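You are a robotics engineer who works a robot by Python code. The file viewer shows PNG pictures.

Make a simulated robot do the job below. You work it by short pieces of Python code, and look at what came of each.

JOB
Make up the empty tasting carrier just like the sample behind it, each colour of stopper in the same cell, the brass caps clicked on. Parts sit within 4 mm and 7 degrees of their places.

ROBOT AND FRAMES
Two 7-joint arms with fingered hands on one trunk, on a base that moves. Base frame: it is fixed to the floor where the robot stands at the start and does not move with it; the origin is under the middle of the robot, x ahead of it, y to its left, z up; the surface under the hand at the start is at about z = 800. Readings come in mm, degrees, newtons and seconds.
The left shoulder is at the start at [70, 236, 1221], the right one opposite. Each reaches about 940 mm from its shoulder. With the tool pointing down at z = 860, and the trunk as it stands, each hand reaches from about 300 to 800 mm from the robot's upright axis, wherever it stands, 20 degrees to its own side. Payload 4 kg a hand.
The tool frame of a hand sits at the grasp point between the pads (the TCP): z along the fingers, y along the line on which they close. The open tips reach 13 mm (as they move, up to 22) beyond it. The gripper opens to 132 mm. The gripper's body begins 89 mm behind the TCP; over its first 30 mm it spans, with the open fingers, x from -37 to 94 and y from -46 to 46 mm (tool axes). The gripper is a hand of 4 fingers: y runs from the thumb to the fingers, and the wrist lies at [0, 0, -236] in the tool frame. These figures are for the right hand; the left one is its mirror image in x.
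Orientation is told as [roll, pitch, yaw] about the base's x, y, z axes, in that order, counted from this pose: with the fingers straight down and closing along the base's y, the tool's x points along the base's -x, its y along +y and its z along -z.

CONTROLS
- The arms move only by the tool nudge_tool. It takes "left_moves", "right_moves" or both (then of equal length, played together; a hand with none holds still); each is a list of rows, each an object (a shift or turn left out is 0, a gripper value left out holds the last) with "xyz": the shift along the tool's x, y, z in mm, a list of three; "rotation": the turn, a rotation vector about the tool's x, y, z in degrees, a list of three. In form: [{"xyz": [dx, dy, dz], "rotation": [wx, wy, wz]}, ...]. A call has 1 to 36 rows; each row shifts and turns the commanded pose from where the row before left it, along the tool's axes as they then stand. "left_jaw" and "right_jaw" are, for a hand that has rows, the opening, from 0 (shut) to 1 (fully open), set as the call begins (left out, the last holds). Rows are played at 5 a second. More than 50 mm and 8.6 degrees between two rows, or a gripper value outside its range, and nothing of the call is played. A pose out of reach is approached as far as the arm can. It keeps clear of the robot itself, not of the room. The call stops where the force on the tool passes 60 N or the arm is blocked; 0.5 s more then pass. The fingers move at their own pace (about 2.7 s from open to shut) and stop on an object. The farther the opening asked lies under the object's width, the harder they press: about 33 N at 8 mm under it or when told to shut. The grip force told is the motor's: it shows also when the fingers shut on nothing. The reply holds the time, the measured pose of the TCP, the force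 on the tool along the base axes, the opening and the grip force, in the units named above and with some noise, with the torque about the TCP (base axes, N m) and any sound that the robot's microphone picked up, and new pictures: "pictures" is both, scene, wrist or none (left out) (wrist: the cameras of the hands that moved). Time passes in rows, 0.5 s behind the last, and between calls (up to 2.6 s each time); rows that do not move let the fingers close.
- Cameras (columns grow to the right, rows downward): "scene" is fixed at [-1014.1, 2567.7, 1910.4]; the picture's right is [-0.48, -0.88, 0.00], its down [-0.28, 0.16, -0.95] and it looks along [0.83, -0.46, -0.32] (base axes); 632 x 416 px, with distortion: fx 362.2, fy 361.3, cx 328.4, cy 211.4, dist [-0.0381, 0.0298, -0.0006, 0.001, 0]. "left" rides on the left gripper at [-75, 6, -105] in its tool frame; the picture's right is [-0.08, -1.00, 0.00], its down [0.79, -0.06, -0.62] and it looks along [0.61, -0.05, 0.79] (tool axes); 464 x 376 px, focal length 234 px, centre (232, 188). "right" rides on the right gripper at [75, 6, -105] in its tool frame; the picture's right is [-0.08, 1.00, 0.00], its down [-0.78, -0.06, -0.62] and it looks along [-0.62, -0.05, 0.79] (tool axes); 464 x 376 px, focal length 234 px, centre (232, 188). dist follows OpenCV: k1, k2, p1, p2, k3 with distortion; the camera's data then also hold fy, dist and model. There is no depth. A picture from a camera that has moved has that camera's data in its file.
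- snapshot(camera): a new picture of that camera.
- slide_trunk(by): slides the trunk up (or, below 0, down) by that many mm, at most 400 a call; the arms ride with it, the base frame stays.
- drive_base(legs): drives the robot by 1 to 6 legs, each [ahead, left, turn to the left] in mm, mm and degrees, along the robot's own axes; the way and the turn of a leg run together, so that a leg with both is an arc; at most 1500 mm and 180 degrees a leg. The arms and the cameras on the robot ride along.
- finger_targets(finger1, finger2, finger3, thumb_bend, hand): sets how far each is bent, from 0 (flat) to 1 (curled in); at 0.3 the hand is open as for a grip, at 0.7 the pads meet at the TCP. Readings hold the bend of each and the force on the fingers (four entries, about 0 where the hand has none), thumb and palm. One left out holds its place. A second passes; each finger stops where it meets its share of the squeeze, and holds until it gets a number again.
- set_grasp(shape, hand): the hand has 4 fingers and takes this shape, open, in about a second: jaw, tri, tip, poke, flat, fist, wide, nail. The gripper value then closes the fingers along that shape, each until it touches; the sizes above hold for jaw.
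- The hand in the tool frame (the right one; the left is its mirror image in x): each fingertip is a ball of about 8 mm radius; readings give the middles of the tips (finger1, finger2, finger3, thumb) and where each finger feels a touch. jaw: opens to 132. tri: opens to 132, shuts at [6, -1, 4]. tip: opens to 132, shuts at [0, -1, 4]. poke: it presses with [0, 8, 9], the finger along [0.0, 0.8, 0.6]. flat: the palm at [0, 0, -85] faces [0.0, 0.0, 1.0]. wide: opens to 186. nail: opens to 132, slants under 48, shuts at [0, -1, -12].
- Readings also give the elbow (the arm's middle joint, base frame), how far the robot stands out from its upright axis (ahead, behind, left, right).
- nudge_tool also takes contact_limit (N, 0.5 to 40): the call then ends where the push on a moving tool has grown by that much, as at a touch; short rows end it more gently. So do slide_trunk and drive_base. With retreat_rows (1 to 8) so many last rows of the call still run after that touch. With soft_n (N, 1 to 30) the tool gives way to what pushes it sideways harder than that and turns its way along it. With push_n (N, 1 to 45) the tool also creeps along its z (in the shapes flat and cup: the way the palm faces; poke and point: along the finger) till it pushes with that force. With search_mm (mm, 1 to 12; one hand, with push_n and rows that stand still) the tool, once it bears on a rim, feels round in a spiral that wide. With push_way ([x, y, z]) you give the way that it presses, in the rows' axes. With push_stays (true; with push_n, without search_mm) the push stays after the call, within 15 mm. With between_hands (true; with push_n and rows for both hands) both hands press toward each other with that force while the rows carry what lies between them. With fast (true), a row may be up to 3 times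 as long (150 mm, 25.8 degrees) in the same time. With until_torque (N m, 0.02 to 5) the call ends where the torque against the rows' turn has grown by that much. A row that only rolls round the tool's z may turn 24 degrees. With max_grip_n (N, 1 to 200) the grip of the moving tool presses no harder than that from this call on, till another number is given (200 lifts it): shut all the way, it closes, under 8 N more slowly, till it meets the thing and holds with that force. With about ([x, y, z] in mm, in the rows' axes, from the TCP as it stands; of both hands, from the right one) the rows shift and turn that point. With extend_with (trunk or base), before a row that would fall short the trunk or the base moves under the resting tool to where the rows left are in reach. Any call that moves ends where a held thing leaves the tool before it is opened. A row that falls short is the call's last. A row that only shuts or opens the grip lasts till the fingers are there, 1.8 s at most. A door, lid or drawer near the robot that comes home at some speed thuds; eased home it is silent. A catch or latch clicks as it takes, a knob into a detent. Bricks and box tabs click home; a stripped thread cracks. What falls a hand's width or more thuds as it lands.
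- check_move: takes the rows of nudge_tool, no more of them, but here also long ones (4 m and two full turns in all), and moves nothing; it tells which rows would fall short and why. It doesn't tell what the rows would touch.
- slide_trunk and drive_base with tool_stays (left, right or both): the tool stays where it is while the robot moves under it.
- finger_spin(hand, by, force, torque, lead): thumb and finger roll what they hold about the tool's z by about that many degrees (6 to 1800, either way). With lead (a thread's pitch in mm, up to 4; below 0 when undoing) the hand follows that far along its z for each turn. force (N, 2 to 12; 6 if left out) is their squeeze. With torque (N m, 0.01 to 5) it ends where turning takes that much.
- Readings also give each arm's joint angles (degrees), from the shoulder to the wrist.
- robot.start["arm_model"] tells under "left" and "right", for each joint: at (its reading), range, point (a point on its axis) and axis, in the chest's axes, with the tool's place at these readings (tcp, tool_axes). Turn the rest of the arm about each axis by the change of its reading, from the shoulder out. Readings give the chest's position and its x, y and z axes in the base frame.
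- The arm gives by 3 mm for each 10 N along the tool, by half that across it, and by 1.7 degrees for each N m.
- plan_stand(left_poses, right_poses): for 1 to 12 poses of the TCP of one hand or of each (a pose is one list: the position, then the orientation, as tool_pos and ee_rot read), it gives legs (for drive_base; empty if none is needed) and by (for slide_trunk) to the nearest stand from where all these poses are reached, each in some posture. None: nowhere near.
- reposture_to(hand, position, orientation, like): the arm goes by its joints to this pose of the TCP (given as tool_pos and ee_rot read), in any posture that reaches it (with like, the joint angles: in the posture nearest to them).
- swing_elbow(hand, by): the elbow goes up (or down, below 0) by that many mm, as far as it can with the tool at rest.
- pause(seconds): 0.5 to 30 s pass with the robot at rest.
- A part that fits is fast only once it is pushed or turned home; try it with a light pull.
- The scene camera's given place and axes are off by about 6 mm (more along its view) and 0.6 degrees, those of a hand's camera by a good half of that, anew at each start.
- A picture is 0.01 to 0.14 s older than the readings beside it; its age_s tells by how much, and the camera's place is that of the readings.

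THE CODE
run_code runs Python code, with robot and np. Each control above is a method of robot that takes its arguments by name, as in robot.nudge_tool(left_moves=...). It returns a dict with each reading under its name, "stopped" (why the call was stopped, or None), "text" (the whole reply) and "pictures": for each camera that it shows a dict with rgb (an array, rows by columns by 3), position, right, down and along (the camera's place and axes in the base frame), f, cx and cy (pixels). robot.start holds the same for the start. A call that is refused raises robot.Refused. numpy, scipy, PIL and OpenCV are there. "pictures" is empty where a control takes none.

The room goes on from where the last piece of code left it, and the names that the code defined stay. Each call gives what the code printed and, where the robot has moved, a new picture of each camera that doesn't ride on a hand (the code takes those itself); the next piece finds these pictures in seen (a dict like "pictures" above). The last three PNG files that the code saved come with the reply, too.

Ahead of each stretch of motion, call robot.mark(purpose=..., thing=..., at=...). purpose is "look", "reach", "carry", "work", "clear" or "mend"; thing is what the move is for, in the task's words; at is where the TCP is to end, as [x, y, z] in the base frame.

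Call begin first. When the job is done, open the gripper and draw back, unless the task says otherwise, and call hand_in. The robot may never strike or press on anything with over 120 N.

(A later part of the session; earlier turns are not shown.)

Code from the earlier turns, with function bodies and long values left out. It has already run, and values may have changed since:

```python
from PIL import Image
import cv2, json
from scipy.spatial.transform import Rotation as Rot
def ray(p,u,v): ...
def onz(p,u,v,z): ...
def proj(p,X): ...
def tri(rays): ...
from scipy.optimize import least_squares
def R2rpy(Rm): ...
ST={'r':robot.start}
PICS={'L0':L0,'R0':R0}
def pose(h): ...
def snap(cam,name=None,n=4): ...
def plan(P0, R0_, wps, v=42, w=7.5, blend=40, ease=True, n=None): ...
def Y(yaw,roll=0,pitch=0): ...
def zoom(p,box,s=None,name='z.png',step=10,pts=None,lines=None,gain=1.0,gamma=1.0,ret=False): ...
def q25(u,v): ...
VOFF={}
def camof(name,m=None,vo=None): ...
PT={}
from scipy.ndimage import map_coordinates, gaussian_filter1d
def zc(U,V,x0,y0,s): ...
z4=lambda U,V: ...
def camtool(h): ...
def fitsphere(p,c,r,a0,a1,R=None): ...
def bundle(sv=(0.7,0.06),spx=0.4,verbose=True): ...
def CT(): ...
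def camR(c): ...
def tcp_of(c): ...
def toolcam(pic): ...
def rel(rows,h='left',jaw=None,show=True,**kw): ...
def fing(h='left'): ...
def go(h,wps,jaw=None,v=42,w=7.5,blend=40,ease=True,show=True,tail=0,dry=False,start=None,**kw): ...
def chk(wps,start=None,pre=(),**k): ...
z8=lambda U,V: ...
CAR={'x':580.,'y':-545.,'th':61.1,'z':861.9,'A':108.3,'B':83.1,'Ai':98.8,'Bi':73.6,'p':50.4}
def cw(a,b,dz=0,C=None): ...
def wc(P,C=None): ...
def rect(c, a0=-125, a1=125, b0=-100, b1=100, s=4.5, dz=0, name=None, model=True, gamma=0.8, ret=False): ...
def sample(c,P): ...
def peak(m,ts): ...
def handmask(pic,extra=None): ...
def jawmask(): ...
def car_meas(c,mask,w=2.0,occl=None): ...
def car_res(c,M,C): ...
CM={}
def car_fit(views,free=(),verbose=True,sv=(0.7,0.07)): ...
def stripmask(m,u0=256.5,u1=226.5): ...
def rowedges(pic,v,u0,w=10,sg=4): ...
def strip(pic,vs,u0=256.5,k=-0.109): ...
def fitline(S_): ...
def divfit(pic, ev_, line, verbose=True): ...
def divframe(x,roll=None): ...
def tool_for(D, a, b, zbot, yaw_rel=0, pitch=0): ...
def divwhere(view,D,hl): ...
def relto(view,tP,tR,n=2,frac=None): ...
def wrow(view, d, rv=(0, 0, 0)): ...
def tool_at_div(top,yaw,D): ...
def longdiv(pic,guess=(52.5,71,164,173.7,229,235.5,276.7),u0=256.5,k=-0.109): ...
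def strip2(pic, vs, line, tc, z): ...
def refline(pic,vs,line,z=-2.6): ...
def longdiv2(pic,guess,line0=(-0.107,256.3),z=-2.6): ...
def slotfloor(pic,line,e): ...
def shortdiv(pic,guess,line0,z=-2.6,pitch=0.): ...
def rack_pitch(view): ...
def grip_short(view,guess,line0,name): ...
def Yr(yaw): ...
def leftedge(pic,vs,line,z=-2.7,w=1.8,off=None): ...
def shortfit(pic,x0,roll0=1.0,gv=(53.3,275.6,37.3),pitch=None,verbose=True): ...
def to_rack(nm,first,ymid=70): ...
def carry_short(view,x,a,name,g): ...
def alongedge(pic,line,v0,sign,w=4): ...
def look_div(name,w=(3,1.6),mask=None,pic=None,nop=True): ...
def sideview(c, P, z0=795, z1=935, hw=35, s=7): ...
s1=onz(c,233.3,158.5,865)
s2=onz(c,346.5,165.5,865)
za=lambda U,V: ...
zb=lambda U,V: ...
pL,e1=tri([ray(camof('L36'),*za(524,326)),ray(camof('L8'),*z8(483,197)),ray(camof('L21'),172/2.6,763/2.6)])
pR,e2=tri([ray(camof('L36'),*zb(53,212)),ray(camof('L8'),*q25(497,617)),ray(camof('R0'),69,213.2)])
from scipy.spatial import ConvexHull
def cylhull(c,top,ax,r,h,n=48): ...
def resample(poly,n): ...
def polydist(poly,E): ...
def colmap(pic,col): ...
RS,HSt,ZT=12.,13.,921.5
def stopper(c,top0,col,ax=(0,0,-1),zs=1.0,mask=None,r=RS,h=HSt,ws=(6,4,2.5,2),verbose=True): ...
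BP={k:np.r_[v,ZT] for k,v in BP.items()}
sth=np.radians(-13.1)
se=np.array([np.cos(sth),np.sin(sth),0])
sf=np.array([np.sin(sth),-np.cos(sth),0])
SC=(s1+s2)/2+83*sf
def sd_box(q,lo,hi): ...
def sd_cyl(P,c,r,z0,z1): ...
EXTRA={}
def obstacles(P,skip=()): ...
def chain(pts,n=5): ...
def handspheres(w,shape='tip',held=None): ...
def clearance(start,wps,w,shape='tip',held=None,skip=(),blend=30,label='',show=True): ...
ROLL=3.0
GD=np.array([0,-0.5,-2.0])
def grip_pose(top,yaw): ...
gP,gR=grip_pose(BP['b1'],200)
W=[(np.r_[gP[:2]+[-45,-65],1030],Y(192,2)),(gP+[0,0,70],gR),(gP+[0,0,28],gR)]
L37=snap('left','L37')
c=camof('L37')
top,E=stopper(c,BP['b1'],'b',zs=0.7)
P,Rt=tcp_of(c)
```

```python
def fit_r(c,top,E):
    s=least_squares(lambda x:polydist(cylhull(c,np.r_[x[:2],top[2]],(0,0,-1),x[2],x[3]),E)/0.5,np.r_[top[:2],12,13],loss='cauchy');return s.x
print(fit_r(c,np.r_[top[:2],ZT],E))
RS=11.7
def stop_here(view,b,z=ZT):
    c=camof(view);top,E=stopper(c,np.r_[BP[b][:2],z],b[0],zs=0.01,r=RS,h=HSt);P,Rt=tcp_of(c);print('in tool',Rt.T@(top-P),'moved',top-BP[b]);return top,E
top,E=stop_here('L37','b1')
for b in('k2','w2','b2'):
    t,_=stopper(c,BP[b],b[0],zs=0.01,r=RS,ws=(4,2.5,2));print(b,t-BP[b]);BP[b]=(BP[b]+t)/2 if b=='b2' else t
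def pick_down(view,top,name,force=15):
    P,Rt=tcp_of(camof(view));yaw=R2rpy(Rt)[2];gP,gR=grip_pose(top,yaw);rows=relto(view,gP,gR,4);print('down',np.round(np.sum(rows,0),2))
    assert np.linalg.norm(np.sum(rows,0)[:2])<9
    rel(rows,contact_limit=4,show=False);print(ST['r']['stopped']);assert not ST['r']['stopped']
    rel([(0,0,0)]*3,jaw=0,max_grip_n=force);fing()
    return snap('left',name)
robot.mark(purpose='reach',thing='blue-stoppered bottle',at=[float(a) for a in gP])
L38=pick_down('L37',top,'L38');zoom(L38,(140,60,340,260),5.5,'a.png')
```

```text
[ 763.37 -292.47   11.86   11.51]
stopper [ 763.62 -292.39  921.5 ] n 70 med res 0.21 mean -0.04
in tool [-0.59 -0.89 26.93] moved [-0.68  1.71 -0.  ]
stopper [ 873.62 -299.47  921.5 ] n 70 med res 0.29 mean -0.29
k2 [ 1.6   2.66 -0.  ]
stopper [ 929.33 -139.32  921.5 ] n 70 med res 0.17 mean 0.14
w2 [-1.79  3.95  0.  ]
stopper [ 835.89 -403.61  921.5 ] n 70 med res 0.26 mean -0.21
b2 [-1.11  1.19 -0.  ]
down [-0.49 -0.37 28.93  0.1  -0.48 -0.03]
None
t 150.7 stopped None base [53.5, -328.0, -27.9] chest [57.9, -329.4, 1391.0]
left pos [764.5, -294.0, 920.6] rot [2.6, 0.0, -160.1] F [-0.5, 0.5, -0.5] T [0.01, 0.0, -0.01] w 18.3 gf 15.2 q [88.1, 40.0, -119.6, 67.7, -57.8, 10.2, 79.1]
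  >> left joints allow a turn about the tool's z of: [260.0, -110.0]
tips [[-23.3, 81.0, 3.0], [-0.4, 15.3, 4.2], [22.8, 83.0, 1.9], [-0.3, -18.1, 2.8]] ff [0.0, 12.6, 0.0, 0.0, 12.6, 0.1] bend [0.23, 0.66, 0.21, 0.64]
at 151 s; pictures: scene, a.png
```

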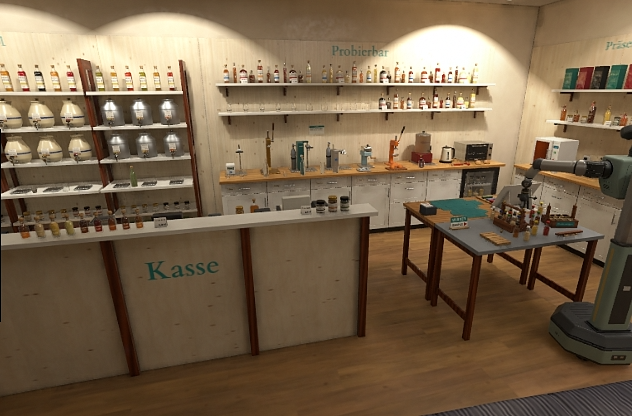

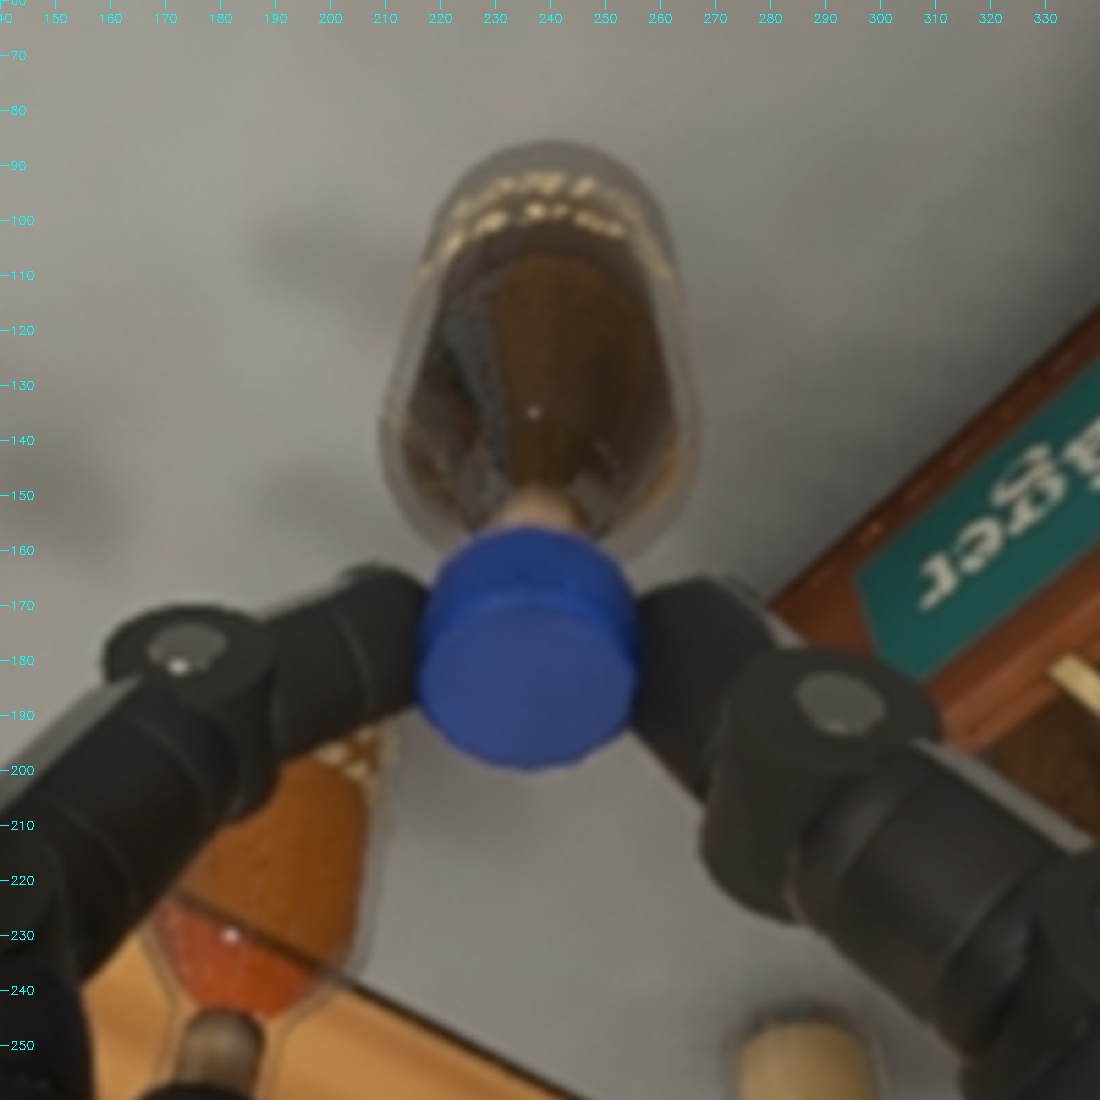

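```python
RS,HSt=11.85,11.8
def handspheres(w,shape='tip',held=None):
    S_=[]
    for x in((0,) if shape=='tip' else(-23,0,23)):S_+=chain([(x,w/2+8,5.3,8),(x,25+.44*w,-9,9),(x,37+.34*w,-42,10),(x,35,-87,11)])
    if shape=='tip':
        for x in(-23,23):S_+=chain([(x,103,-12,8),(x,35,-87,11)],10)+chain([(x,82,2.5,8),(x,75,-17,9),(x,62,-46,10)],4)+[(x,94,-4,8)]
    S_+=chain([(0,-w/2-9.5,3.5,10),(0,-20-.48*w,-15,10),(0,-42-.25*w,-42,11),(0,-35,-87,12)])
    S_+=[(x,y,z,15) for x in(-22,0,22) for y in(-31,0,31) for z in(-104,-130)]+[(-79,8,-108,20),(-55,5,-125,15)]
    if isinstance(held,str):
        ax=Y(0,ROLL).T@np.array([0,0,-1.]);S_+=[(*(GD+ax*z),21.5) for z in(55,70,85,98)]+[(*(GD+ax*114+[16*np.cos(a),16*np.sin(a),0]),5.5) for a in np.arange(0,6.2,.785)]
    elif held is not None:S_+=list(held)
    return np.array(S_,float)
P0,R0_=tcp_of(camof('L38'))
robot.mark(purpose='carry',thing='blue-stoppered bottle',at=[float(a) for a in P0+[0,0,150]])
go('left',[(P0+[0,0,150],Y(205,ROLL))],v=32,tail=1,start=(P0,R0_));fing()
L39=snap('left','L39')
Image.fromarray(np.hstack([zoom(p,(190,70,290,210),6,ret=True) for p in(L38,L39)])).save('a.png')
```

```text
t 153.0 stopped None base [53.5, -327.9, -27.9] chest [58.6, -329.5, 1385.8]
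left pos [764.5, -294.8, 1070.4] rot [3.2, 0.0, -155.2] F [0.0, 0.1, -2.4] T [0.02, 0.01, -0.01] w 18.1 gf 14.5 q [105.1, 45.4, -116.7, 78.3, -73.1, 13.6, 85.8]
  >> left joints allow a turn about the tool's z of: [270.0, -90.0]
tips [[-22.5, 77.6, 3.1], [-0.4, 15.3, 4.2], [23.4, 80.1, 2.7], [-0.3, -18.1, 2.8]] ff [0.1, 12.6, 0.1, 0.1, 12.7, 0.0] bend [0.26, 0.66, 0.23, 0.64]
at 153 s; pictures: scene, a.png
```

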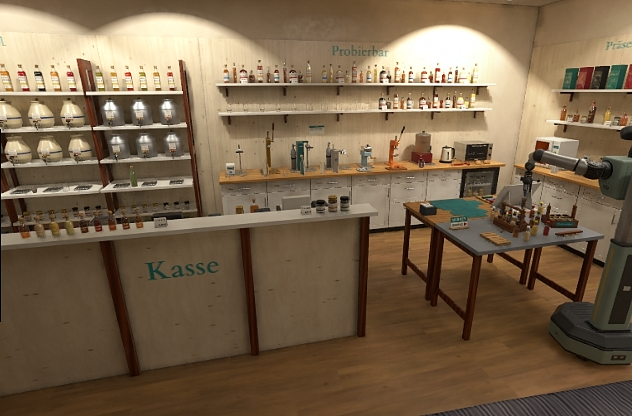

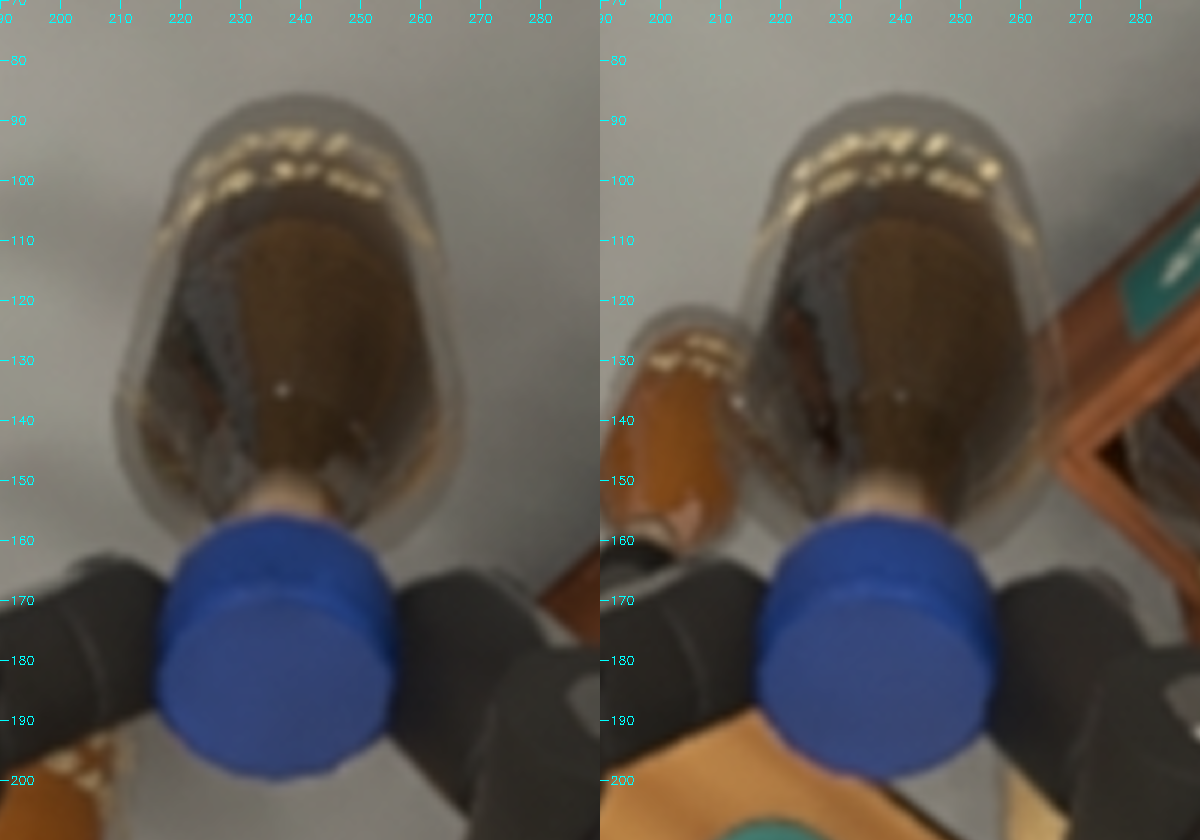

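```python
HBt=119.5;RB=21.4;FIL=2.5
def bodyhull(c,top,ax,R_=None,fil=None):
    R_=R_ or RB;fil=FIL if fil is None else fil
    u=np.cross(ax,[1,0,0.]);u/=np.linalg.norm(u);w=np.cross(ax,u);a=np.linspace(0,2*np.pi,64,endpoint=False);ring=np.outer(np.cos(a),u)+np.outer(np.sin(a),w)
    uv=proj(c,np.r_[top+ax*54+R_*ring,top+ax*(HBt-fil)+R_*ring,top+ax*HBt+(R_-fil)*ring]);return uv[ConvexHull(uv).vertices]
def bodyedges(c,top,ax,w):
    q,nr=resample(bodyhull(c,top,ax),90);ts=np.arange(-w,w+.01,.2);E=[];g=c['rgb'].astype(float).mean(2)
    for p,n in zip(q,nr):
        if p[1]>135:continue
        xy=p+ts[:,None]*n;t,st=peak(gaussian_filter1d(map_coordinates(g,[xy[:,1],xy[:,0]],order=1),3,order=1,mode='nearest')*5,ts)
        if t is not None and st>2.5:E.append(p+t*n)
    return np.array(E)
def fingermask():
    m=np.zeros((376,464),np.uint8);m[163:196,:224]=1;m[165:200,249:]=1;return m
def inhand(view,col,ax0=None,body=True):
    pic=PICS[view];tc=toolcam(pic);Rt=tcp_of(camof(view))[1];ax=Rt.T@np.array([0,0,-1.]) if ax0 is None else ax0
    top,E=stopper(tc,GD,col,ax=ax,zs=1.5,r=RS,h=HSt,ws=(5,3,2),verbose=False);out=[top,ax];msg=''
    if body:
        t=ax[:2]/ax[2];t0=t.copy();f=lambda t:np.r_[t,1]/np.linalg.norm(np.r_[t,1])
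        for w in(2.2,1.6):
            Eb=bodyedges(tc,top,f(t),w)
            if len(Eb)<8:break
            s=least_squares(lambda t:np.r_[polydist(bodyhull(tc,top,f(t)),Eb)/.4,(t-t0)/.02],t,loss='cauchy');t=s.x
        else:
            msg='body n %d med %.2f mean %.2f bottom shift %s'%(len(Eb),np.median(abs(s.fun[:-2]))*.4,np.median(s.fun[:-2])*.4,((f(t)-ax)*HBt)[:2]);out.append(f(t))
    print(view,'top',top,'bottom',top+ax*HBt,msg);return out
h38=inhand('L38','b');h39=inhand('L39','b',h38[1])
tc=toolcam(L38);Eb=bodyedges(tc,h38[0],h38[2],1.6)
print(least_squares(lambda x:polydist(bodyhull(tc,h38[0],h38[1],x[0],x[1]),Eb)/.4,[21.4,2.5],loss='cauchy').x)
hl=bodyhull(tc,h38[0],h38[1]);sl=cylhull(tc,h38[0],h38[1],RS,HSt);zoom(L38,(190,70,290,210),7,'a.png',lines=[np.r_[hl,hl[:1]],np.r_[sl,sl[:1]]],pts=Eb)
```

```text
L38 top [ 0.36 -0.53 -1.18] bottom [  0.16  -6.01 118.2 ] body n 51 med 0.13 mean 0.03 bottom shift [-1.84 -0.3 ]
L39 top [ 0.36 -0.57 -1.  ] bottom [  0.15  -6.04 118.37] body n 43 med 0.13 mean 0.04 bottom shift [-1.71 -0.37]
[21.59 -0.75]
at 153 s; pictures: a.png
```

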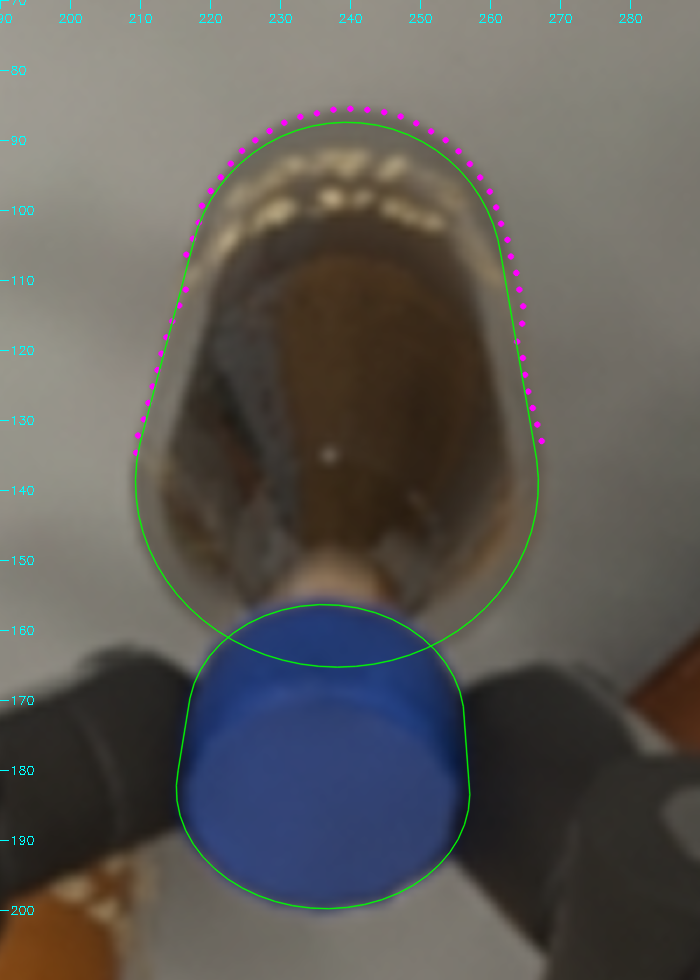

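```python
FIL=1.0;RB=21.5
def inhand(view,col,ax0=None):
    pic=PICS[view];tc=toolcam(pic);Rt=tcp_of(camof(view))[1];ax=Rt.T@np.array([0,0,-1.]) if ax0 is None else ax0
    top,E=stopper(tc,GD,col,ax=ax,zs=0.15,r=RS,h=HSt,ws=(5,3,2),verbose=False)
    t=ax[:2]/ax[2];t0=t.copy();f=lambda t:np.r_[t,1]/np.linalg.norm(np.r_[t,1]);msg='no body'
    for w in(2.2,1.6):
        Eb=bodyedges(tc,top,f(t),w)
        if len(Eb)<8:break
        s=least_squares(lambda t:np.r_[polydist(bodyhull(tc,top,f(t)),Eb)/.4,(t-t0)/.02],t,loss='cauchy');t=s.x
        msg='body n %d med %.2f mean %.2f shift from plumb %s'%(len(Eb),np.median(abs(s.fun[:-2]))*.4,np.median(s.fun[:-2])*.4,((f(t)-ax)*HBt)[:2])
    print(view,'top',top,'bottom',top+f(t)*HBt,msg);return top,f(t)
def tool_for_bottle(H,a,b,zbot,yaw):
    top,ax=H;R0_=Y(yaw,ROLL);d=R0_@ax;rv=np.cross(d,[0,0,-1.]);R_=Rot.from_rotvec(rv).as_matrix()@R0_
    return cw(a,b,zbot)-R_@(top+ax*HBt),R_
def botwhere(view,H):
    P,Rt=tcp_of(camof(view));t=wc(P+Rt@H[0]);b=wc(P+Rt@(H[0]+H[1]*HBt));print('bottle top',t,'bottom',b);return t,b
H=inhand('L38','b');H=inhand('L39','b',H[1]);BP.pop('b1')
tP,tR=tool_for_bottle(H,69,0,22,241)
st=tcp_of(camof('L39'))
W=[(np.r_[cw(66,95)[:2],1068],Y(228,ROLL)),(np.r_[cw(63,8)[:2],1062],Y(239,ROLL)),(tP,tR)]
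clearance(st,W,24,held='bottle');go('left',W,dry=True,start=st)
```

```text
L38 top [-0.16 -0.49 -1.9 ] bottom [ -1.32  -6.31 117.45] body n 51 med 0.10 mean 0.02 shift from plumb [-0.96 -0.35]
L39 top [ 0.2  -0.53 -1.3 ] bottom [ -1.11  -6.42 118.04] body n 44 med 0.12 mean 0.03 shift from plumb [-0.15 -0.07]
 clearance {'posts': (11.5, 1.0, [16.0, -6.0, 112.0])}
11 ['every row is in reach', 'left fingertips at the last pose, as now bent (base frame): [[668.0, -544.0, 1008.0], [624.0, -494.0, 1004.0], [693.0, -505.0, 1009.0], [595.0, -478.0, 1004.0]]']
at 153 s; pictures: scene
```

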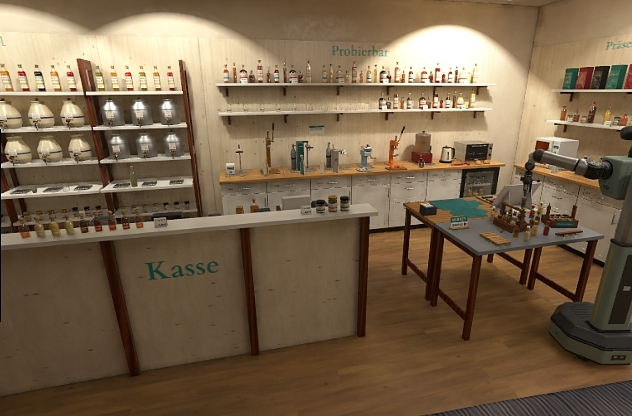

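```python
def tipmask():
    m=np.zeros((376,464),np.uint8)
    for poly in([(0,125),(95,125),(125,160),(160,162),(215,152),(203,140),(214,90),(240,78),(266,92),(274,140),(262,158),(290,165),(320,190),(385,215),(410,376),(0,376)],):
        cv2.fillPoly(m,[np.array(poly,np.int32)],1)
    return m
def botocc(q,cam):
    # placed bottles in the way
    f=np.linspace(0.01,1,60)[:,None,None];r=q[None]+(cam-q)[None]*f;P=cw(r[...,0],r[...,1],r[...,2])
    return any(((sd_cyl(P,p,23,p[2]-120,p[2]-42)<0)|(sd_cyl(P,p,14,p[2]-45,p[2]+1)<0)).any() for p in BP.values())
def grid_meas(c,mask,w):
    # middle lines of the dividers' top edges
    M=[];ts=np.arange(-w-2,w+2.01,.1);cam=wc(c['position']);p=CAR['p']
    for ax,ks,cs in((0,(-1,0,1),(-p,0,p)),(1,(-.5,.5),(-1.5*p,-.5*p,.5*p,1.5*p))):
        for k in ks:
            for c0 in np.r_[np.array(cs)-12,cs,np.array(cs)+12]:
                Tn,Ln=np.meshgrid(k*p+ts,c0+np.linspace(-4,4,5),indexing='ij');P=cw(Tn,Ln,-2.2) if ax==0 else cw(Ln,Tn,-2.2)
                u=np.round(proj(c,P)).astype(int).reshape(-1,2)
                if (u<2).any() or (u[:,0]>461).any() or (u[:,1]>373).any() or mask[u[:,1],u[:,0]].any():continue
                q=wc(P[len(ts)//2]);r=q[None]+(cam-q)[None]*np.linspace(.02,1,40)[:,None,None]
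                if ((abs(abs(r[...,0])-110)<9)&(abs(r[...,1])<18)&(r[...,2]<135)).any() or botocc(q,cam):continue
                d=gaussian_filter1d(sample(c,P)[0].mean(1)[:,:2].mean(1),3,order=1,mode='nearest')*10
                n=40;m=np.minimum(d[:-n].clip(0),-d[n:])+0.2*(d[:-n]-d[n:]);t,st=peak(m,ts[n//2:-n//2])
                if t is None or st<10:continue
                X=cw(k*p+t,c0,-2.2) if ax==0 else cw(c0,k*p+t,-2.2);X=X+(c['position']-X)*2.2/(c['position'][2]-X[2])
                q=wc(X);M.append((ax,k,'grid',proj(c,X),q[ax]-(k*p+t)))
    return M
def car_res(c,M,C):
    uv=np.array([m[3] for m in M]);d=np.array(c['along'])+np.outer((uv[:,0]-c['cx'])/c['f'],c['right'])+np.outer((uv[:,1]-c['cy'])/c['f'],c['down'])
    z=C['z']-np.array([2.2*(m[2]=='grid') for m in M]);o=np.array(c['position']);q=wc(o+d*((z-o[2])/d[:,2])[:,None],C)
    return np.array([q[i,m[0]]-m[1]*C['p' if m[2]=='grid' else m[2]] for i,m in enumerate(M)])
def look_car(name,pic=None,w=(3,1.6),mask=None):
    p=snap('left',name) if pic is None else pic;mask=tipmask() if mask is None else mask
    for a in w:
        c=camof(name);CM[name]=[m for m in car_meas(c,mask,a,botocc) if m[2]!='p']+grid_meas(c,mask,a)
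        if len(CM[name])>3:car_fit([name],(),verbose=False,sv=(1.3,0.07))
    e=car_res(camof(name),CM[name],CAR) if CM[name] else np.zeros(1);print(name,'n',[sum(m[0]==k for m in CM[name]) for k in(0,1)],'med',np.median(abs(e)).round(2),'voff',VOFF.get(name))
    return p
def show_hover(name,H,cell,fn='a.png'):
    pic=PICS[name];tc=toolcam(pic);c=camof(name);hl=bodyhull(tc,*H);sl=cylhull(tc,H[0],H[1],RS,HSt)
    sq=proj(c,cw(cell[0]+23.2*np.array([1,1,-1,-1,1]),cell[1]+23.2*np.array([1,-1,-1,1,1]),-2.2))
    a=zoom(pic,(0,0,464,300),1.7,step=0,pts=[m[3] for m in CM[name]],ret=True,gamma=.8)
    b=zoom(pic,(185,60,295,210),3.4,step=0,lines=[np.r_[hl,hl[:1]],np.r_[sl,sl[:1]],sq],ret=True,gamma=.7);b2=zoom(pic,(185,60,295,210),3.4,step=0,ret=True,gamma=.7)
    n=min(len(a),len(b));Image.fromarray(np.hstack([a[:n],b[:n],b2[:n]])).save(fn)
def shift_since(v0,v1):
    # shift of the bottle's lower body between two pictures, px
    f=lambda v:cv2.GaussianBlur(PICS[v]['rgb'].astype(np.float32).mean(2),(0,0),.7)-cv2.GaussianBlur(PICS[v]['rgb'].astype(np.float32).mean(2),(0,0),3)
    out=[]
    for y0,y1,x0,x1 in((92,112,226,253),(146,203,222,251)):
        r=cv2.matchTemplate(f(v1)[y0-6:y1+6,x0-6:x1+6],f(v0)[y0:y1,x0:x1],cv2.TM_CCOEFF_NORMED);j,i=np.unravel_index(r.argmax(),r.shape)
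        du=peak(r[j],np.arange(-6,7.))[0];dv=peak(r[:,i],np.arange(-6,7.))[0];out.append((None if du is None else round(float(du),1),None if dv is None else round(float(dv),1),round(float(r.max()),2)))
    print('shift body/stopper (du,dv,score)',out)
robot.mark(purpose='carry',thing='blue-stoppered bottle',at=[float(a) for a in tP])
go('left',W,v=36,blend=30,tail=2,start=st);fing()
L40=look_car('L40');botwhere('L40',H);shift_since('L39','L40');show_hover('L40',H,(75.6,0))
```

```text
t 156.7 stopped None base [53.5, -328.0, -27.9] chest [57.6, -331.6, 1385.6]
left pos [610.2, -485.5, 1006.7] rot [2.8, 0.5, -119.1] F [-0.2, -0.7, -2.1] T [0.0, -0.02, -0.01] w 18.1 gf 15.1 q [98.1, 22.6, -114.2, 90.4, -68.1, 4.5, 156.6]
  >> left joints allow a turn about the tool's z of: [340.0, -20.0]
tips [[-22.5, 77.6, 3.1], [-0.4, 15.3, 4.2], [23.4, 80.1, 2.7], [-0.3, -18.1, 2.8]] ff [0.0, 12.5, 0.0, 0.0, 12.5, 0.0] bend [0.26, 0.66, 0.23, 0.64]
L40 n [27, 45] med 0.14 voff [-2.1  -0.58 -0.21 -0.05 -0.02 -0.  ]
bottle top [ 68.06   1.53 143.1 ] bottom [67.91  1.5  23.6 ]
shift body/stopper (du,dv,score) [(-0.4, -0.2, 0.85), (0.1, -0.3, 0.55)]
at 157 s; pictures: scene, a.png
```

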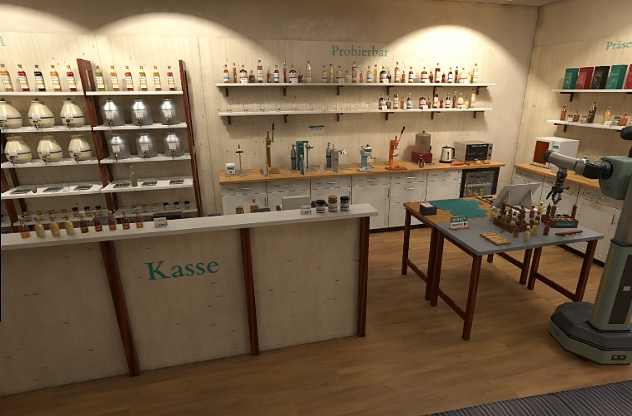

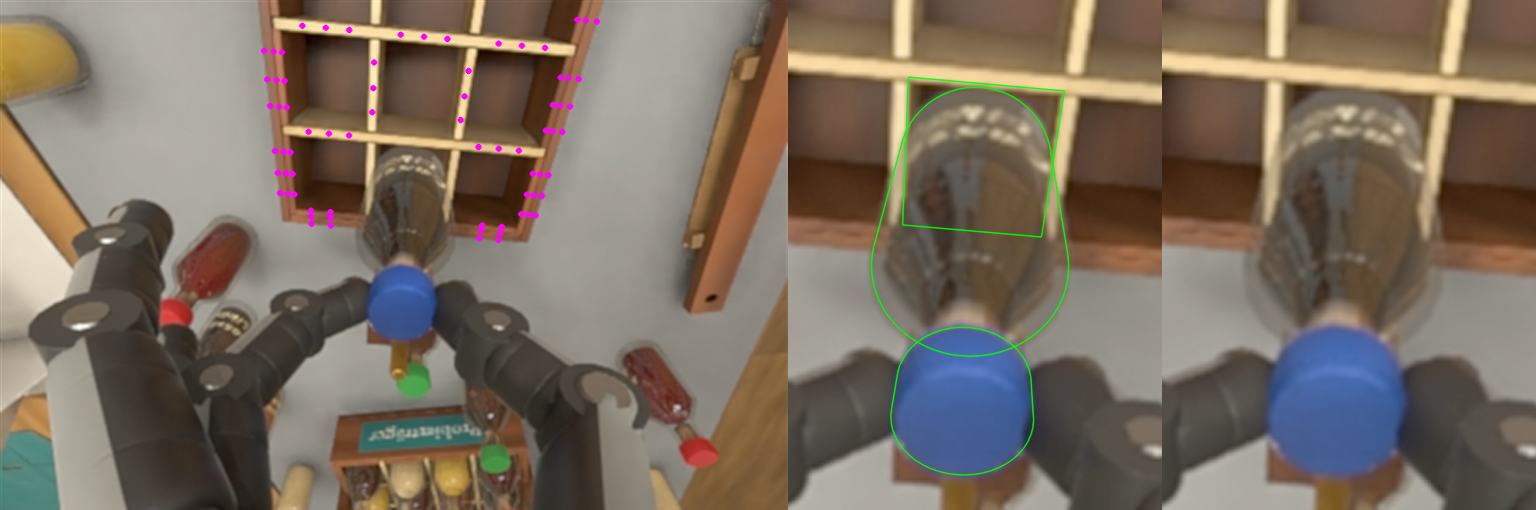

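```python
def insert_bottle(view,H,cell,dz_fix=None):
    P,Rt=tcp_of(camof(view));yaw=R2rpy(Rt)[2];t,b=botwhere(view,H)
    z1=min(7,b[2]-3);tP,tR=tool_for_bottle(H,cell[0],cell[1],z1,yaw)
    n=max(2,int(np.ceil(np.linalg.norm(tP-P)/5)));rows=relto(view,tP,tR,n)
    dn=tuple(tR.T@np.array([0,0,-1.]));step=lambda d:tuple(d*np.array(dn))
    rest=z1+56-9-8;k=int(np.ceil(rest/5));rows+=[step(3)]*3+[step(rest/k)]*k+[step(2.5)]*5
    rel(rows,contact_limit=3);r=ST['r'];P2=np.array(r['left_tool_pos']);zb=b[2]+P2[2]-P[2];print('bottom now at',round(zb,1));return zb
robot.mark(purpose='carry',thing='blue-stoppered bottle',at=[612,-479,927])
insert_bottle('L40',H,(75.55,0));fing()
L41=look_car('L41');botwhere('L41',H);show_hover('L41',H,(75.6,0))
```

```text
bottle top [ 68.06   1.53 143.1 ] bottom [67.91  1.5  23.6 ]
t 161.7 stopped stopped in row 22 (left hand): the force on the tool changed by as much as was asked; the commanded pose now lies on the row's line, as far along as the tool got base [53.5, -327.9, -27.9] chest [56.7, -331.0, 1388.1]
left pos [613.1, -479.8, 927.9] rot [2.8, 0.5, -119.1] F [0.0, 0.0, -2.3] T [-0.01, 0.03, -0.03] w 18.3 gf 14.8 q [89.7, 21.1, -117.3, 84.2, -61.7, -0.4, 152.7]
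  >> left joints allow a turn about the tool's z of: [340.0, -30.0]
  >> stopped in row 22 (left hand): the force on the tool changed by as much as was asked; the commanded pose now lies on the row's line, as far along as the tool got
bottom now at -55.5
tips [[-22.5, 77.6, 3.1], [-0.4, 15.3, 4.2], [23.4, 80.1, 2.7], [-0.3, -18.1, 2.8]] ff [0.0, 13.0, 0.1, 0.1, 13.1, 0.1] bend [0.26, 0.66, 0.23, 0.65]
L41 n [15, 42] med 0.12 voff [-2.13 -0.61  0.38 -0.02 -0.01  0.01]
bottle top [74.75  1.32 63.96] bottom [ 74.66   1.27 -55.54]
at 162 s; pictures: scene, a.png
```

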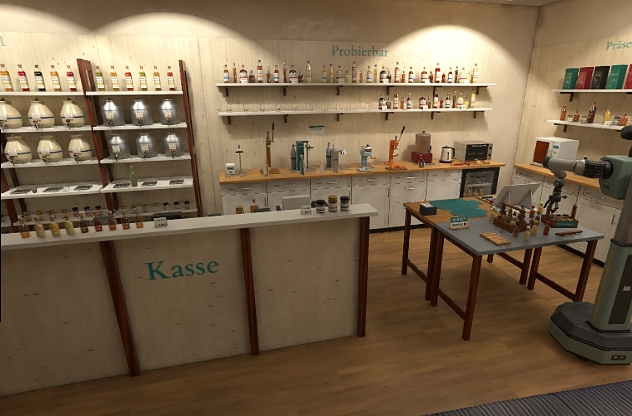

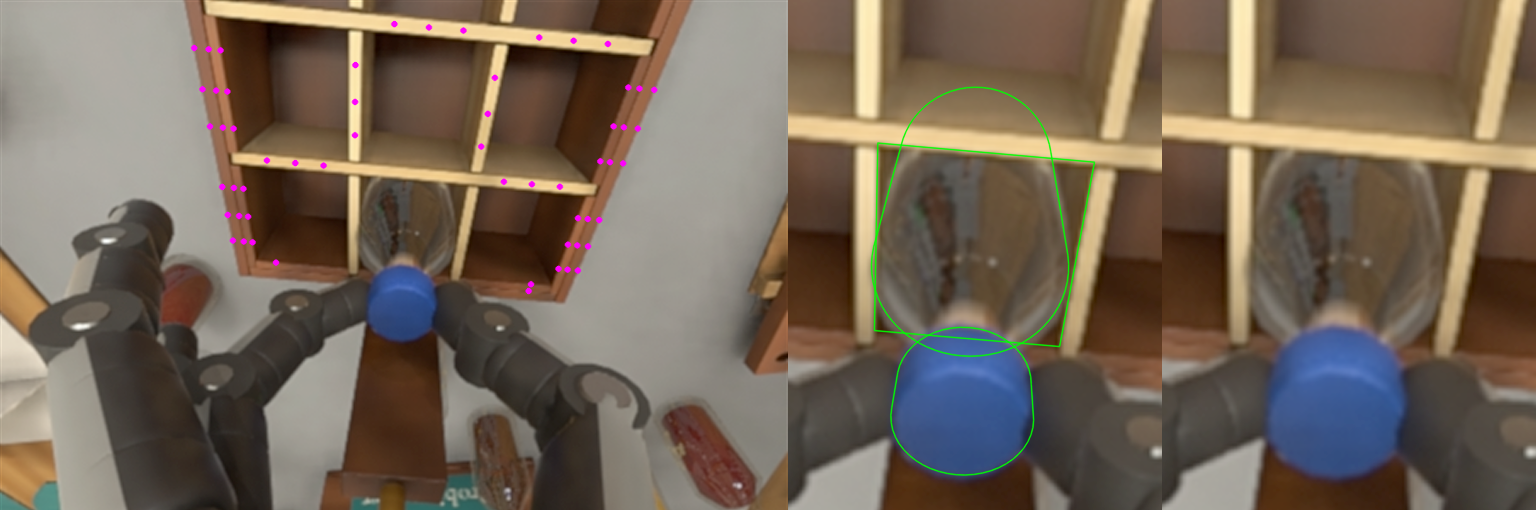

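```python
NAME={'b':'blue','g':'green','r':'red','y':'yellow','k':'black','w':'white'}
def placed(b,cell): BP['in_'+b]=cw(cell[0],cell[1],63.5)
def release(w=33):
    P,_=pose('left');robot.mark(purpose='clear',thing='bottle in its cell',at=[float(a) for a in P+[0,0,100]])
    rel([(0,0,0)]*3,jaw=w/132,show=False);print('open',ST['r']['left_grip_width'],ST['r']['left_fingertips'])
def reach_plan(b,yaw,vias,zup=1030,last=None):
    P0,R0_=pose('left');gP,gR=grip_pose(BP[b],yaw);y0=R2rpy(R0_)[2]
    return [(P0+[0,0,45],R0_),(np.r_[P0[:2],zup],R0_)]+vias+[(gP+[0,0,75],gR),(gP+[0,0,28],gR)]
def reach(b,W,name,w=38):
    robot.mark(purpose='reach',thing=NAME[b[0]]+'-stoppered bottle',at=[float(a) for a in W[-1][0]])
    go('left',W,jaw=w/132,v=42,blend=30,tail=1)
    p=snap('left',name);top,E=stop_here(name,b);zoom(p,(0,0,464,376),2.0,'a.png',step=0,pts=E[::2]);return top
placed('b1',(74.8,1.2))
for y in range(120,260,15):print(y,clearance(grip_pose(BP['g2'],y),[],38,skip=('g2',),show=False),end=' | ')
W=reach_plan('g2',220,[(np.r_[BP['g2'][:2]+[-5,-15],1030],Y(222,ROLL))])
clearance(pose('left'),W,38,skip=('in_b1',));go('left',W,dry=True)
```

```text
120 9.9 | 135 -9.3 | 150 -14.1 | 165 -7.3 | 180 -13.9 | 195 2.6 | 210 14 | 225 14 | 240 14 | 255 13.8 |  clearance {}
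9 ['every row is in reach', 'left fingertips at the last pose, as now bent (base frame): [[691.0, -438.0, 948.0], [668.0, -375.0, 944.0], [728.0, -410.0, 948.0], [647.0, -350.0, 943.0]]']
at 162 s; pictures: scene
```

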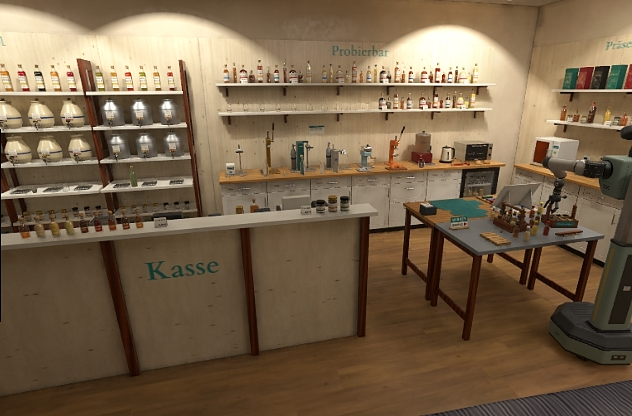

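```python
release()
top=reach('g2',W,'L42');fing()
```

```text
open 33.8 [[-22.0, 100.8, -11.7], [0.1, 23.4, 5.7], [23.0, 99.6, -9.3], [-0.3, -26.7, 2.4]]
t 165.9 stopped None base [53.5, -328.0, -27.9] chest [56.3, -330.0, 1391.9]
left pos [658.1, -361.9, 948.0] rot [2.8, -0.3, -139.5] F [-0.8, -0.1, -0.2] T [0.0, -0.02, -0.01] w 38.2 gf 0.1 q [94.0, 39.3, -120.9, 92.8, -58.9, 0.3, 121.5]
  >> left joints allow a turn about the tool's z of: [300.0, -50.0]
stopper [ 657.76 -362.54  921.5 ] n 70 med res 0.24 mean 0.02
in tool [-0.29 -1.38 26.01] moved [-0.64  0.86  0.  ]
tips [[-22.0, 100.8, -11.7], [-0.1, 26.8, 5.2], [23.0, 99.6, -9.3], [-0.2, -28.7, 3.3]] ff [0.1, 0.0, 0.0, 0.0, 0.0, 0.0] bend [0.02, 0.58, 0.04, 0.58]
at 166 s; pictures: scene, a.png
```

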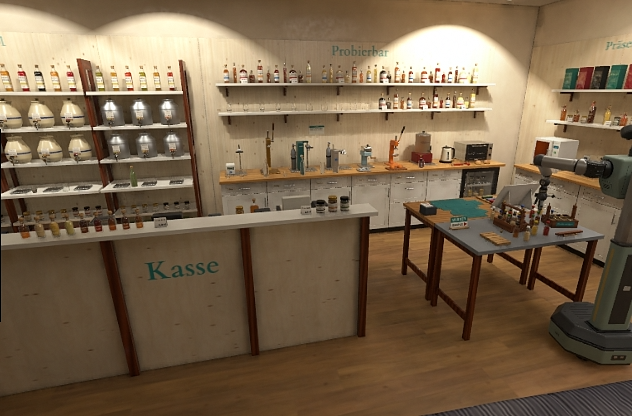

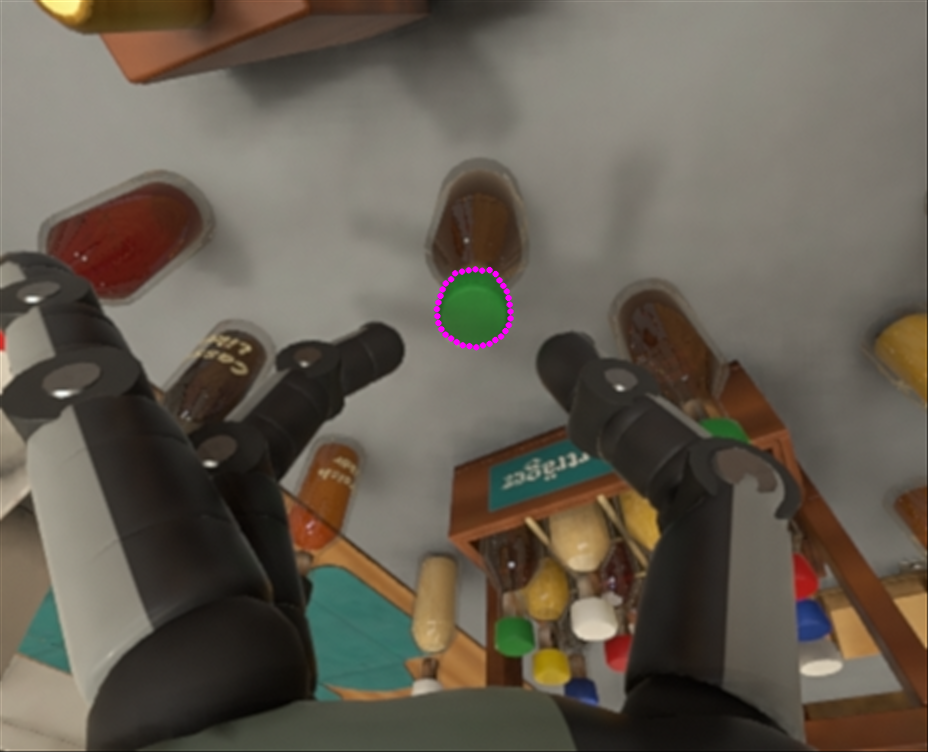

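```python
def pick(b,view,top,name):
    P,Rt=tcp_of(camof(view));robot.mark(purpose='reach',thing=NAME[b[0]]+'-stoppered bottle',at=[float(a) for a in top-[0,0,2]])
    pick_down(view,top,name);H=inhand(name,b[0]);w=ST['r']['left_grip_width'];assert 15<w<23,w
    BP.pop(b,None);return H
def carry_plan(view,H,cell,yaw,vias,zup=1068,zh=28):
    P0,R0_=tcp_of(camof(view));tP,tR=tool_for_bottle(H,cell[0],cell[1],zh,yaw)
    return [(P0+[0,0,40],R0_),(np.r_[P0[:2],zup],R0_)]+vias+[(np.r_[tP[:2],zup+4],tR),(tP,tR)]
def carry(b,view,H,W,cell,name,minc=5,blend=25):
    st=tcp_of(camof(view));assert clearance(st,W,24,held='bottle',skip=('table',),blend=blend)>minc
    robot.mark(purpose='carry',thing=NAME[b[0]]+'-stoppered bottle',at=[float(a) for a in cw(*cell,61.5)])
    go('left',W,v=38,blend=blend,tail=2,start=st)
    look_car(name);botwhere(name,H);shift_since(view,name);show_hover(name,H,cell)
H=pick('g2','L42',top,'L43');cell=(25.2,50.35)
W=carry_plan('L43',H,cell,196,[(np.r_[cw(120,62)[:2],1070],Y(208,ROLL))])
carry('g2','L43',H,W,cell,'L44')
```

```text
down [-0.3  -0.91 28.01 -0.18  0.05  0.  ]
None
t 169.6 stopped None base [53.5, -327.9, -27.9] chest [56.7, -330.2, 1391.8]
left pos [657.1, -363.8, 918.6] rot [2.8, -0.2, -139.4] F [-0.4, 0.1, -0.6] T [0.02, 0.0, -0.03] w 18.2 gf 14.8 q [90.5, 38.2, -121.2, 90.0, -56.4, -1.0, 120.3]
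  >> left joints allow a turn about the tool's z of: [300.0, -60.0]
tips [[-23.5, 88.1, -0.8], [0.1, 14.8, 6.0], [23.9, 87.2, -0.2], [-0.2, -17.8, 2.8]] ff [0.0, 12.6, 0.1, 0.0, 12.7, 0.0] bend [0.15, 0.66, 0.18, 0.64]
L43 top [ 0.75 -0.47 -2.1 ] bottom [ -0.2   -6.5  117.24] body n 50 med 0.27 mean 0.11 shift from plumb [-1.1   0.06]
 clearance {'posts': (13.6, 0.56, [0.0, -6.0, 96.0]), 'table': (-1.4, 0.0, [-0.0, -22.0, 112.0])}
Traceback (most recent call last):
  File "code83", line 16, in <module>
    carry('g2','L43',H,W,cell,'L44')
    ~~~~~^^^^^^^^^^^^^^^^^^^^^^^^^^^
  File "code83", line 10, in carry
    st=tcp_of(camof(view));assert clearance(st,W,24,held='bottle',skip=('table',),blend=blend)>minc
                                  ^^^^^^^^^^^^^^^^^^^^^^^^^^^^^^^^^^^^^^^^^^^^^^^^^^^^^^^^^^^^^^^^^
AssertionError
at 170 s; pictures: scene
```

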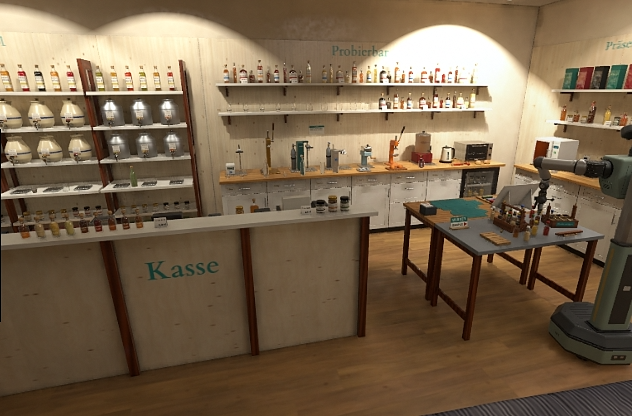

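```python
_obs=obstacles
def obstacles(P,skip=()):
    D=_obs(P,skip)
    if 'table' in skip:D.pop('table')
    return D
def plumb(view,H):
    ax=tcp_of(camof(view))[1].T@np.array([0,0,-1.]);sh=(H[1]-ax)*HBt;sh[2]=0
    if np.linalg.norm(sh)>2.2:print('NOT PLUMB',sh);return H
    return H[0]+0.65*sh,ax
def pick(b,view,top,name):
    robot.mark(purpose='reach',thing=NAME[b[0]]+'-stoppered bottle',at=[float(a) for a in top-[0,0,2]])
    pick_down(view,top,name);H=plumb(name,inhand(name,b[0]));w=ST['r']['left_grip_width'];assert 15<w<23,w
    BP.pop(b,None);return H
H=plumb('L43',H)
W=carry_plan('L43',H,cell,196,[(np.r_[cw(120,66)[:2],1070],Y(208,ROLL))])
carry('g2','L43',H,W,cell,'L44')
```

```text
clearance {}
t 172.8 stopped None base [53.5, -327.9, -27.9] chest [56.7, -331.5, 1388.1]
left pos [630.3, -549.6, 1011.0] rot [3.2, 0.0, -164.0] F [0.4, -0.4, -3.2] T [0.0, 0.01, 0.02] w 17.9 gf 14.7 q [98.6, 12.4, -118.4, 74.6, -63.1, 14.0, 108.1]
  >> left joints allow a turn about the tool's z of: [290.0, -70.0]
L44 n [28, 41] med 0.13 voff [-0.69 -1.57  0.45 -0.04  0.    0.01]
bottle top [ 23.19  51.01 147.23] bottom [22.87 51.45 27.73]
shift body/stopper (du,dv,score) [(0.7, -0.2, 0.67), (-0.1, -0.1, 0.57)]
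at 173 s; pictures: scene, a.png
```

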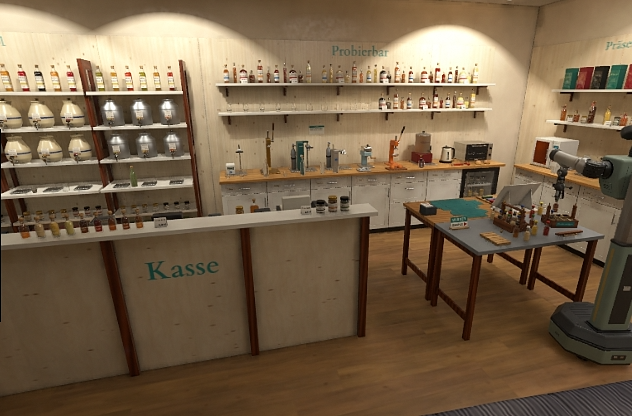

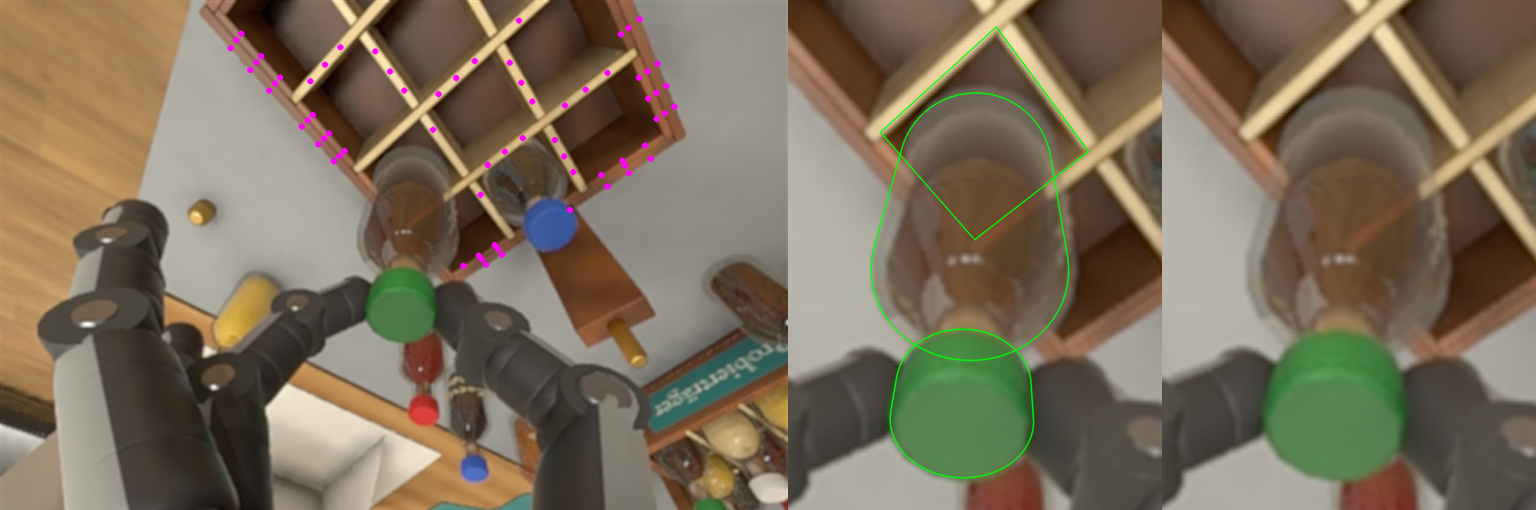

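```python
def rehand(view,H,verbose=True):
    # bottle outline over a cluttered ground: best shift of the lower body
    pic=PICS[view];tc=toolcam(pic);top,ax=H;g=cv2.GaussianBlur(pic['rgb'].astype(np.float32),(0,0),.6)
    gx=np.stack([cv2.Sobel(g[...,k],cv2.CV_32F,1,0)/8 for k in range(3)],-1);gy=np.stack([cv2.Sobel(g[...,k],cv2.CV_32F,0,1)/8 for k in range(3)],-1)
    ds=np.arange(-3.5,3.51,.25);Sc=np.zeros((len(ds),len(ds)))
    q0,n0=resample(bodyhull(tc,top,ax),140);k=q0[:,1]<150;q0,n0=q0[k],n0[k];wgt=np.interp(q0[:,1],[105,140],[1,.62])
    b0=top+ax*HBt;J=np.array([proj(tc,b0+[1,0,0])-proj(tc,b0),proj(tc,b0+[0,1,0])-proj(tc,b0)])
    for i,dx in enumerate(ds):
        for j,dy in enumerate(ds):
            q=(q0+wgt[:,None]*(np.array([dx,dy])@J)).astype(np.float32)
            a=cv2.remap(gx,q[None,:,0],q[None,:,1],1)[0];b=cv2.remap(gy,q[None,:,0],q[None,:,1],1)[0]
            gn=np.linalg.norm(a*n0[:,:1]+b*n0[:,1:],axis=1);gt=np.linalg.norm(a*n0[:,1:]-b*n0[:,:1],axis=1)
            Sc[i,j]=np.mean(np.tanh(np.clip(gn-1.5*gt,0,None)/10))-0.002*(dx*dx+dy*dy)
    i,j=np.unravel_index(Sc.argmax(),Sc.shape);d=np.array([ds[i],ds[j],0])
    if verbose:print(view,'outline shift',d[:2],'score',Sc.max().round(2),'at 0',Sc[14,14].round(2))
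    a2=ax*HBt+d;return top,a2/np.linalg.norm(a2)
rehand('L43',H);H2=rehand('L44',H);show_hover('L44',H2,cell)
```

```text
L43 outline shift [-0.5  0. ] score 0.75 at 0 0.75
L44 outline shift [-2.25 -1.75] score 0.69 at 0 0.45
at 173 s; pictures: a.png
```

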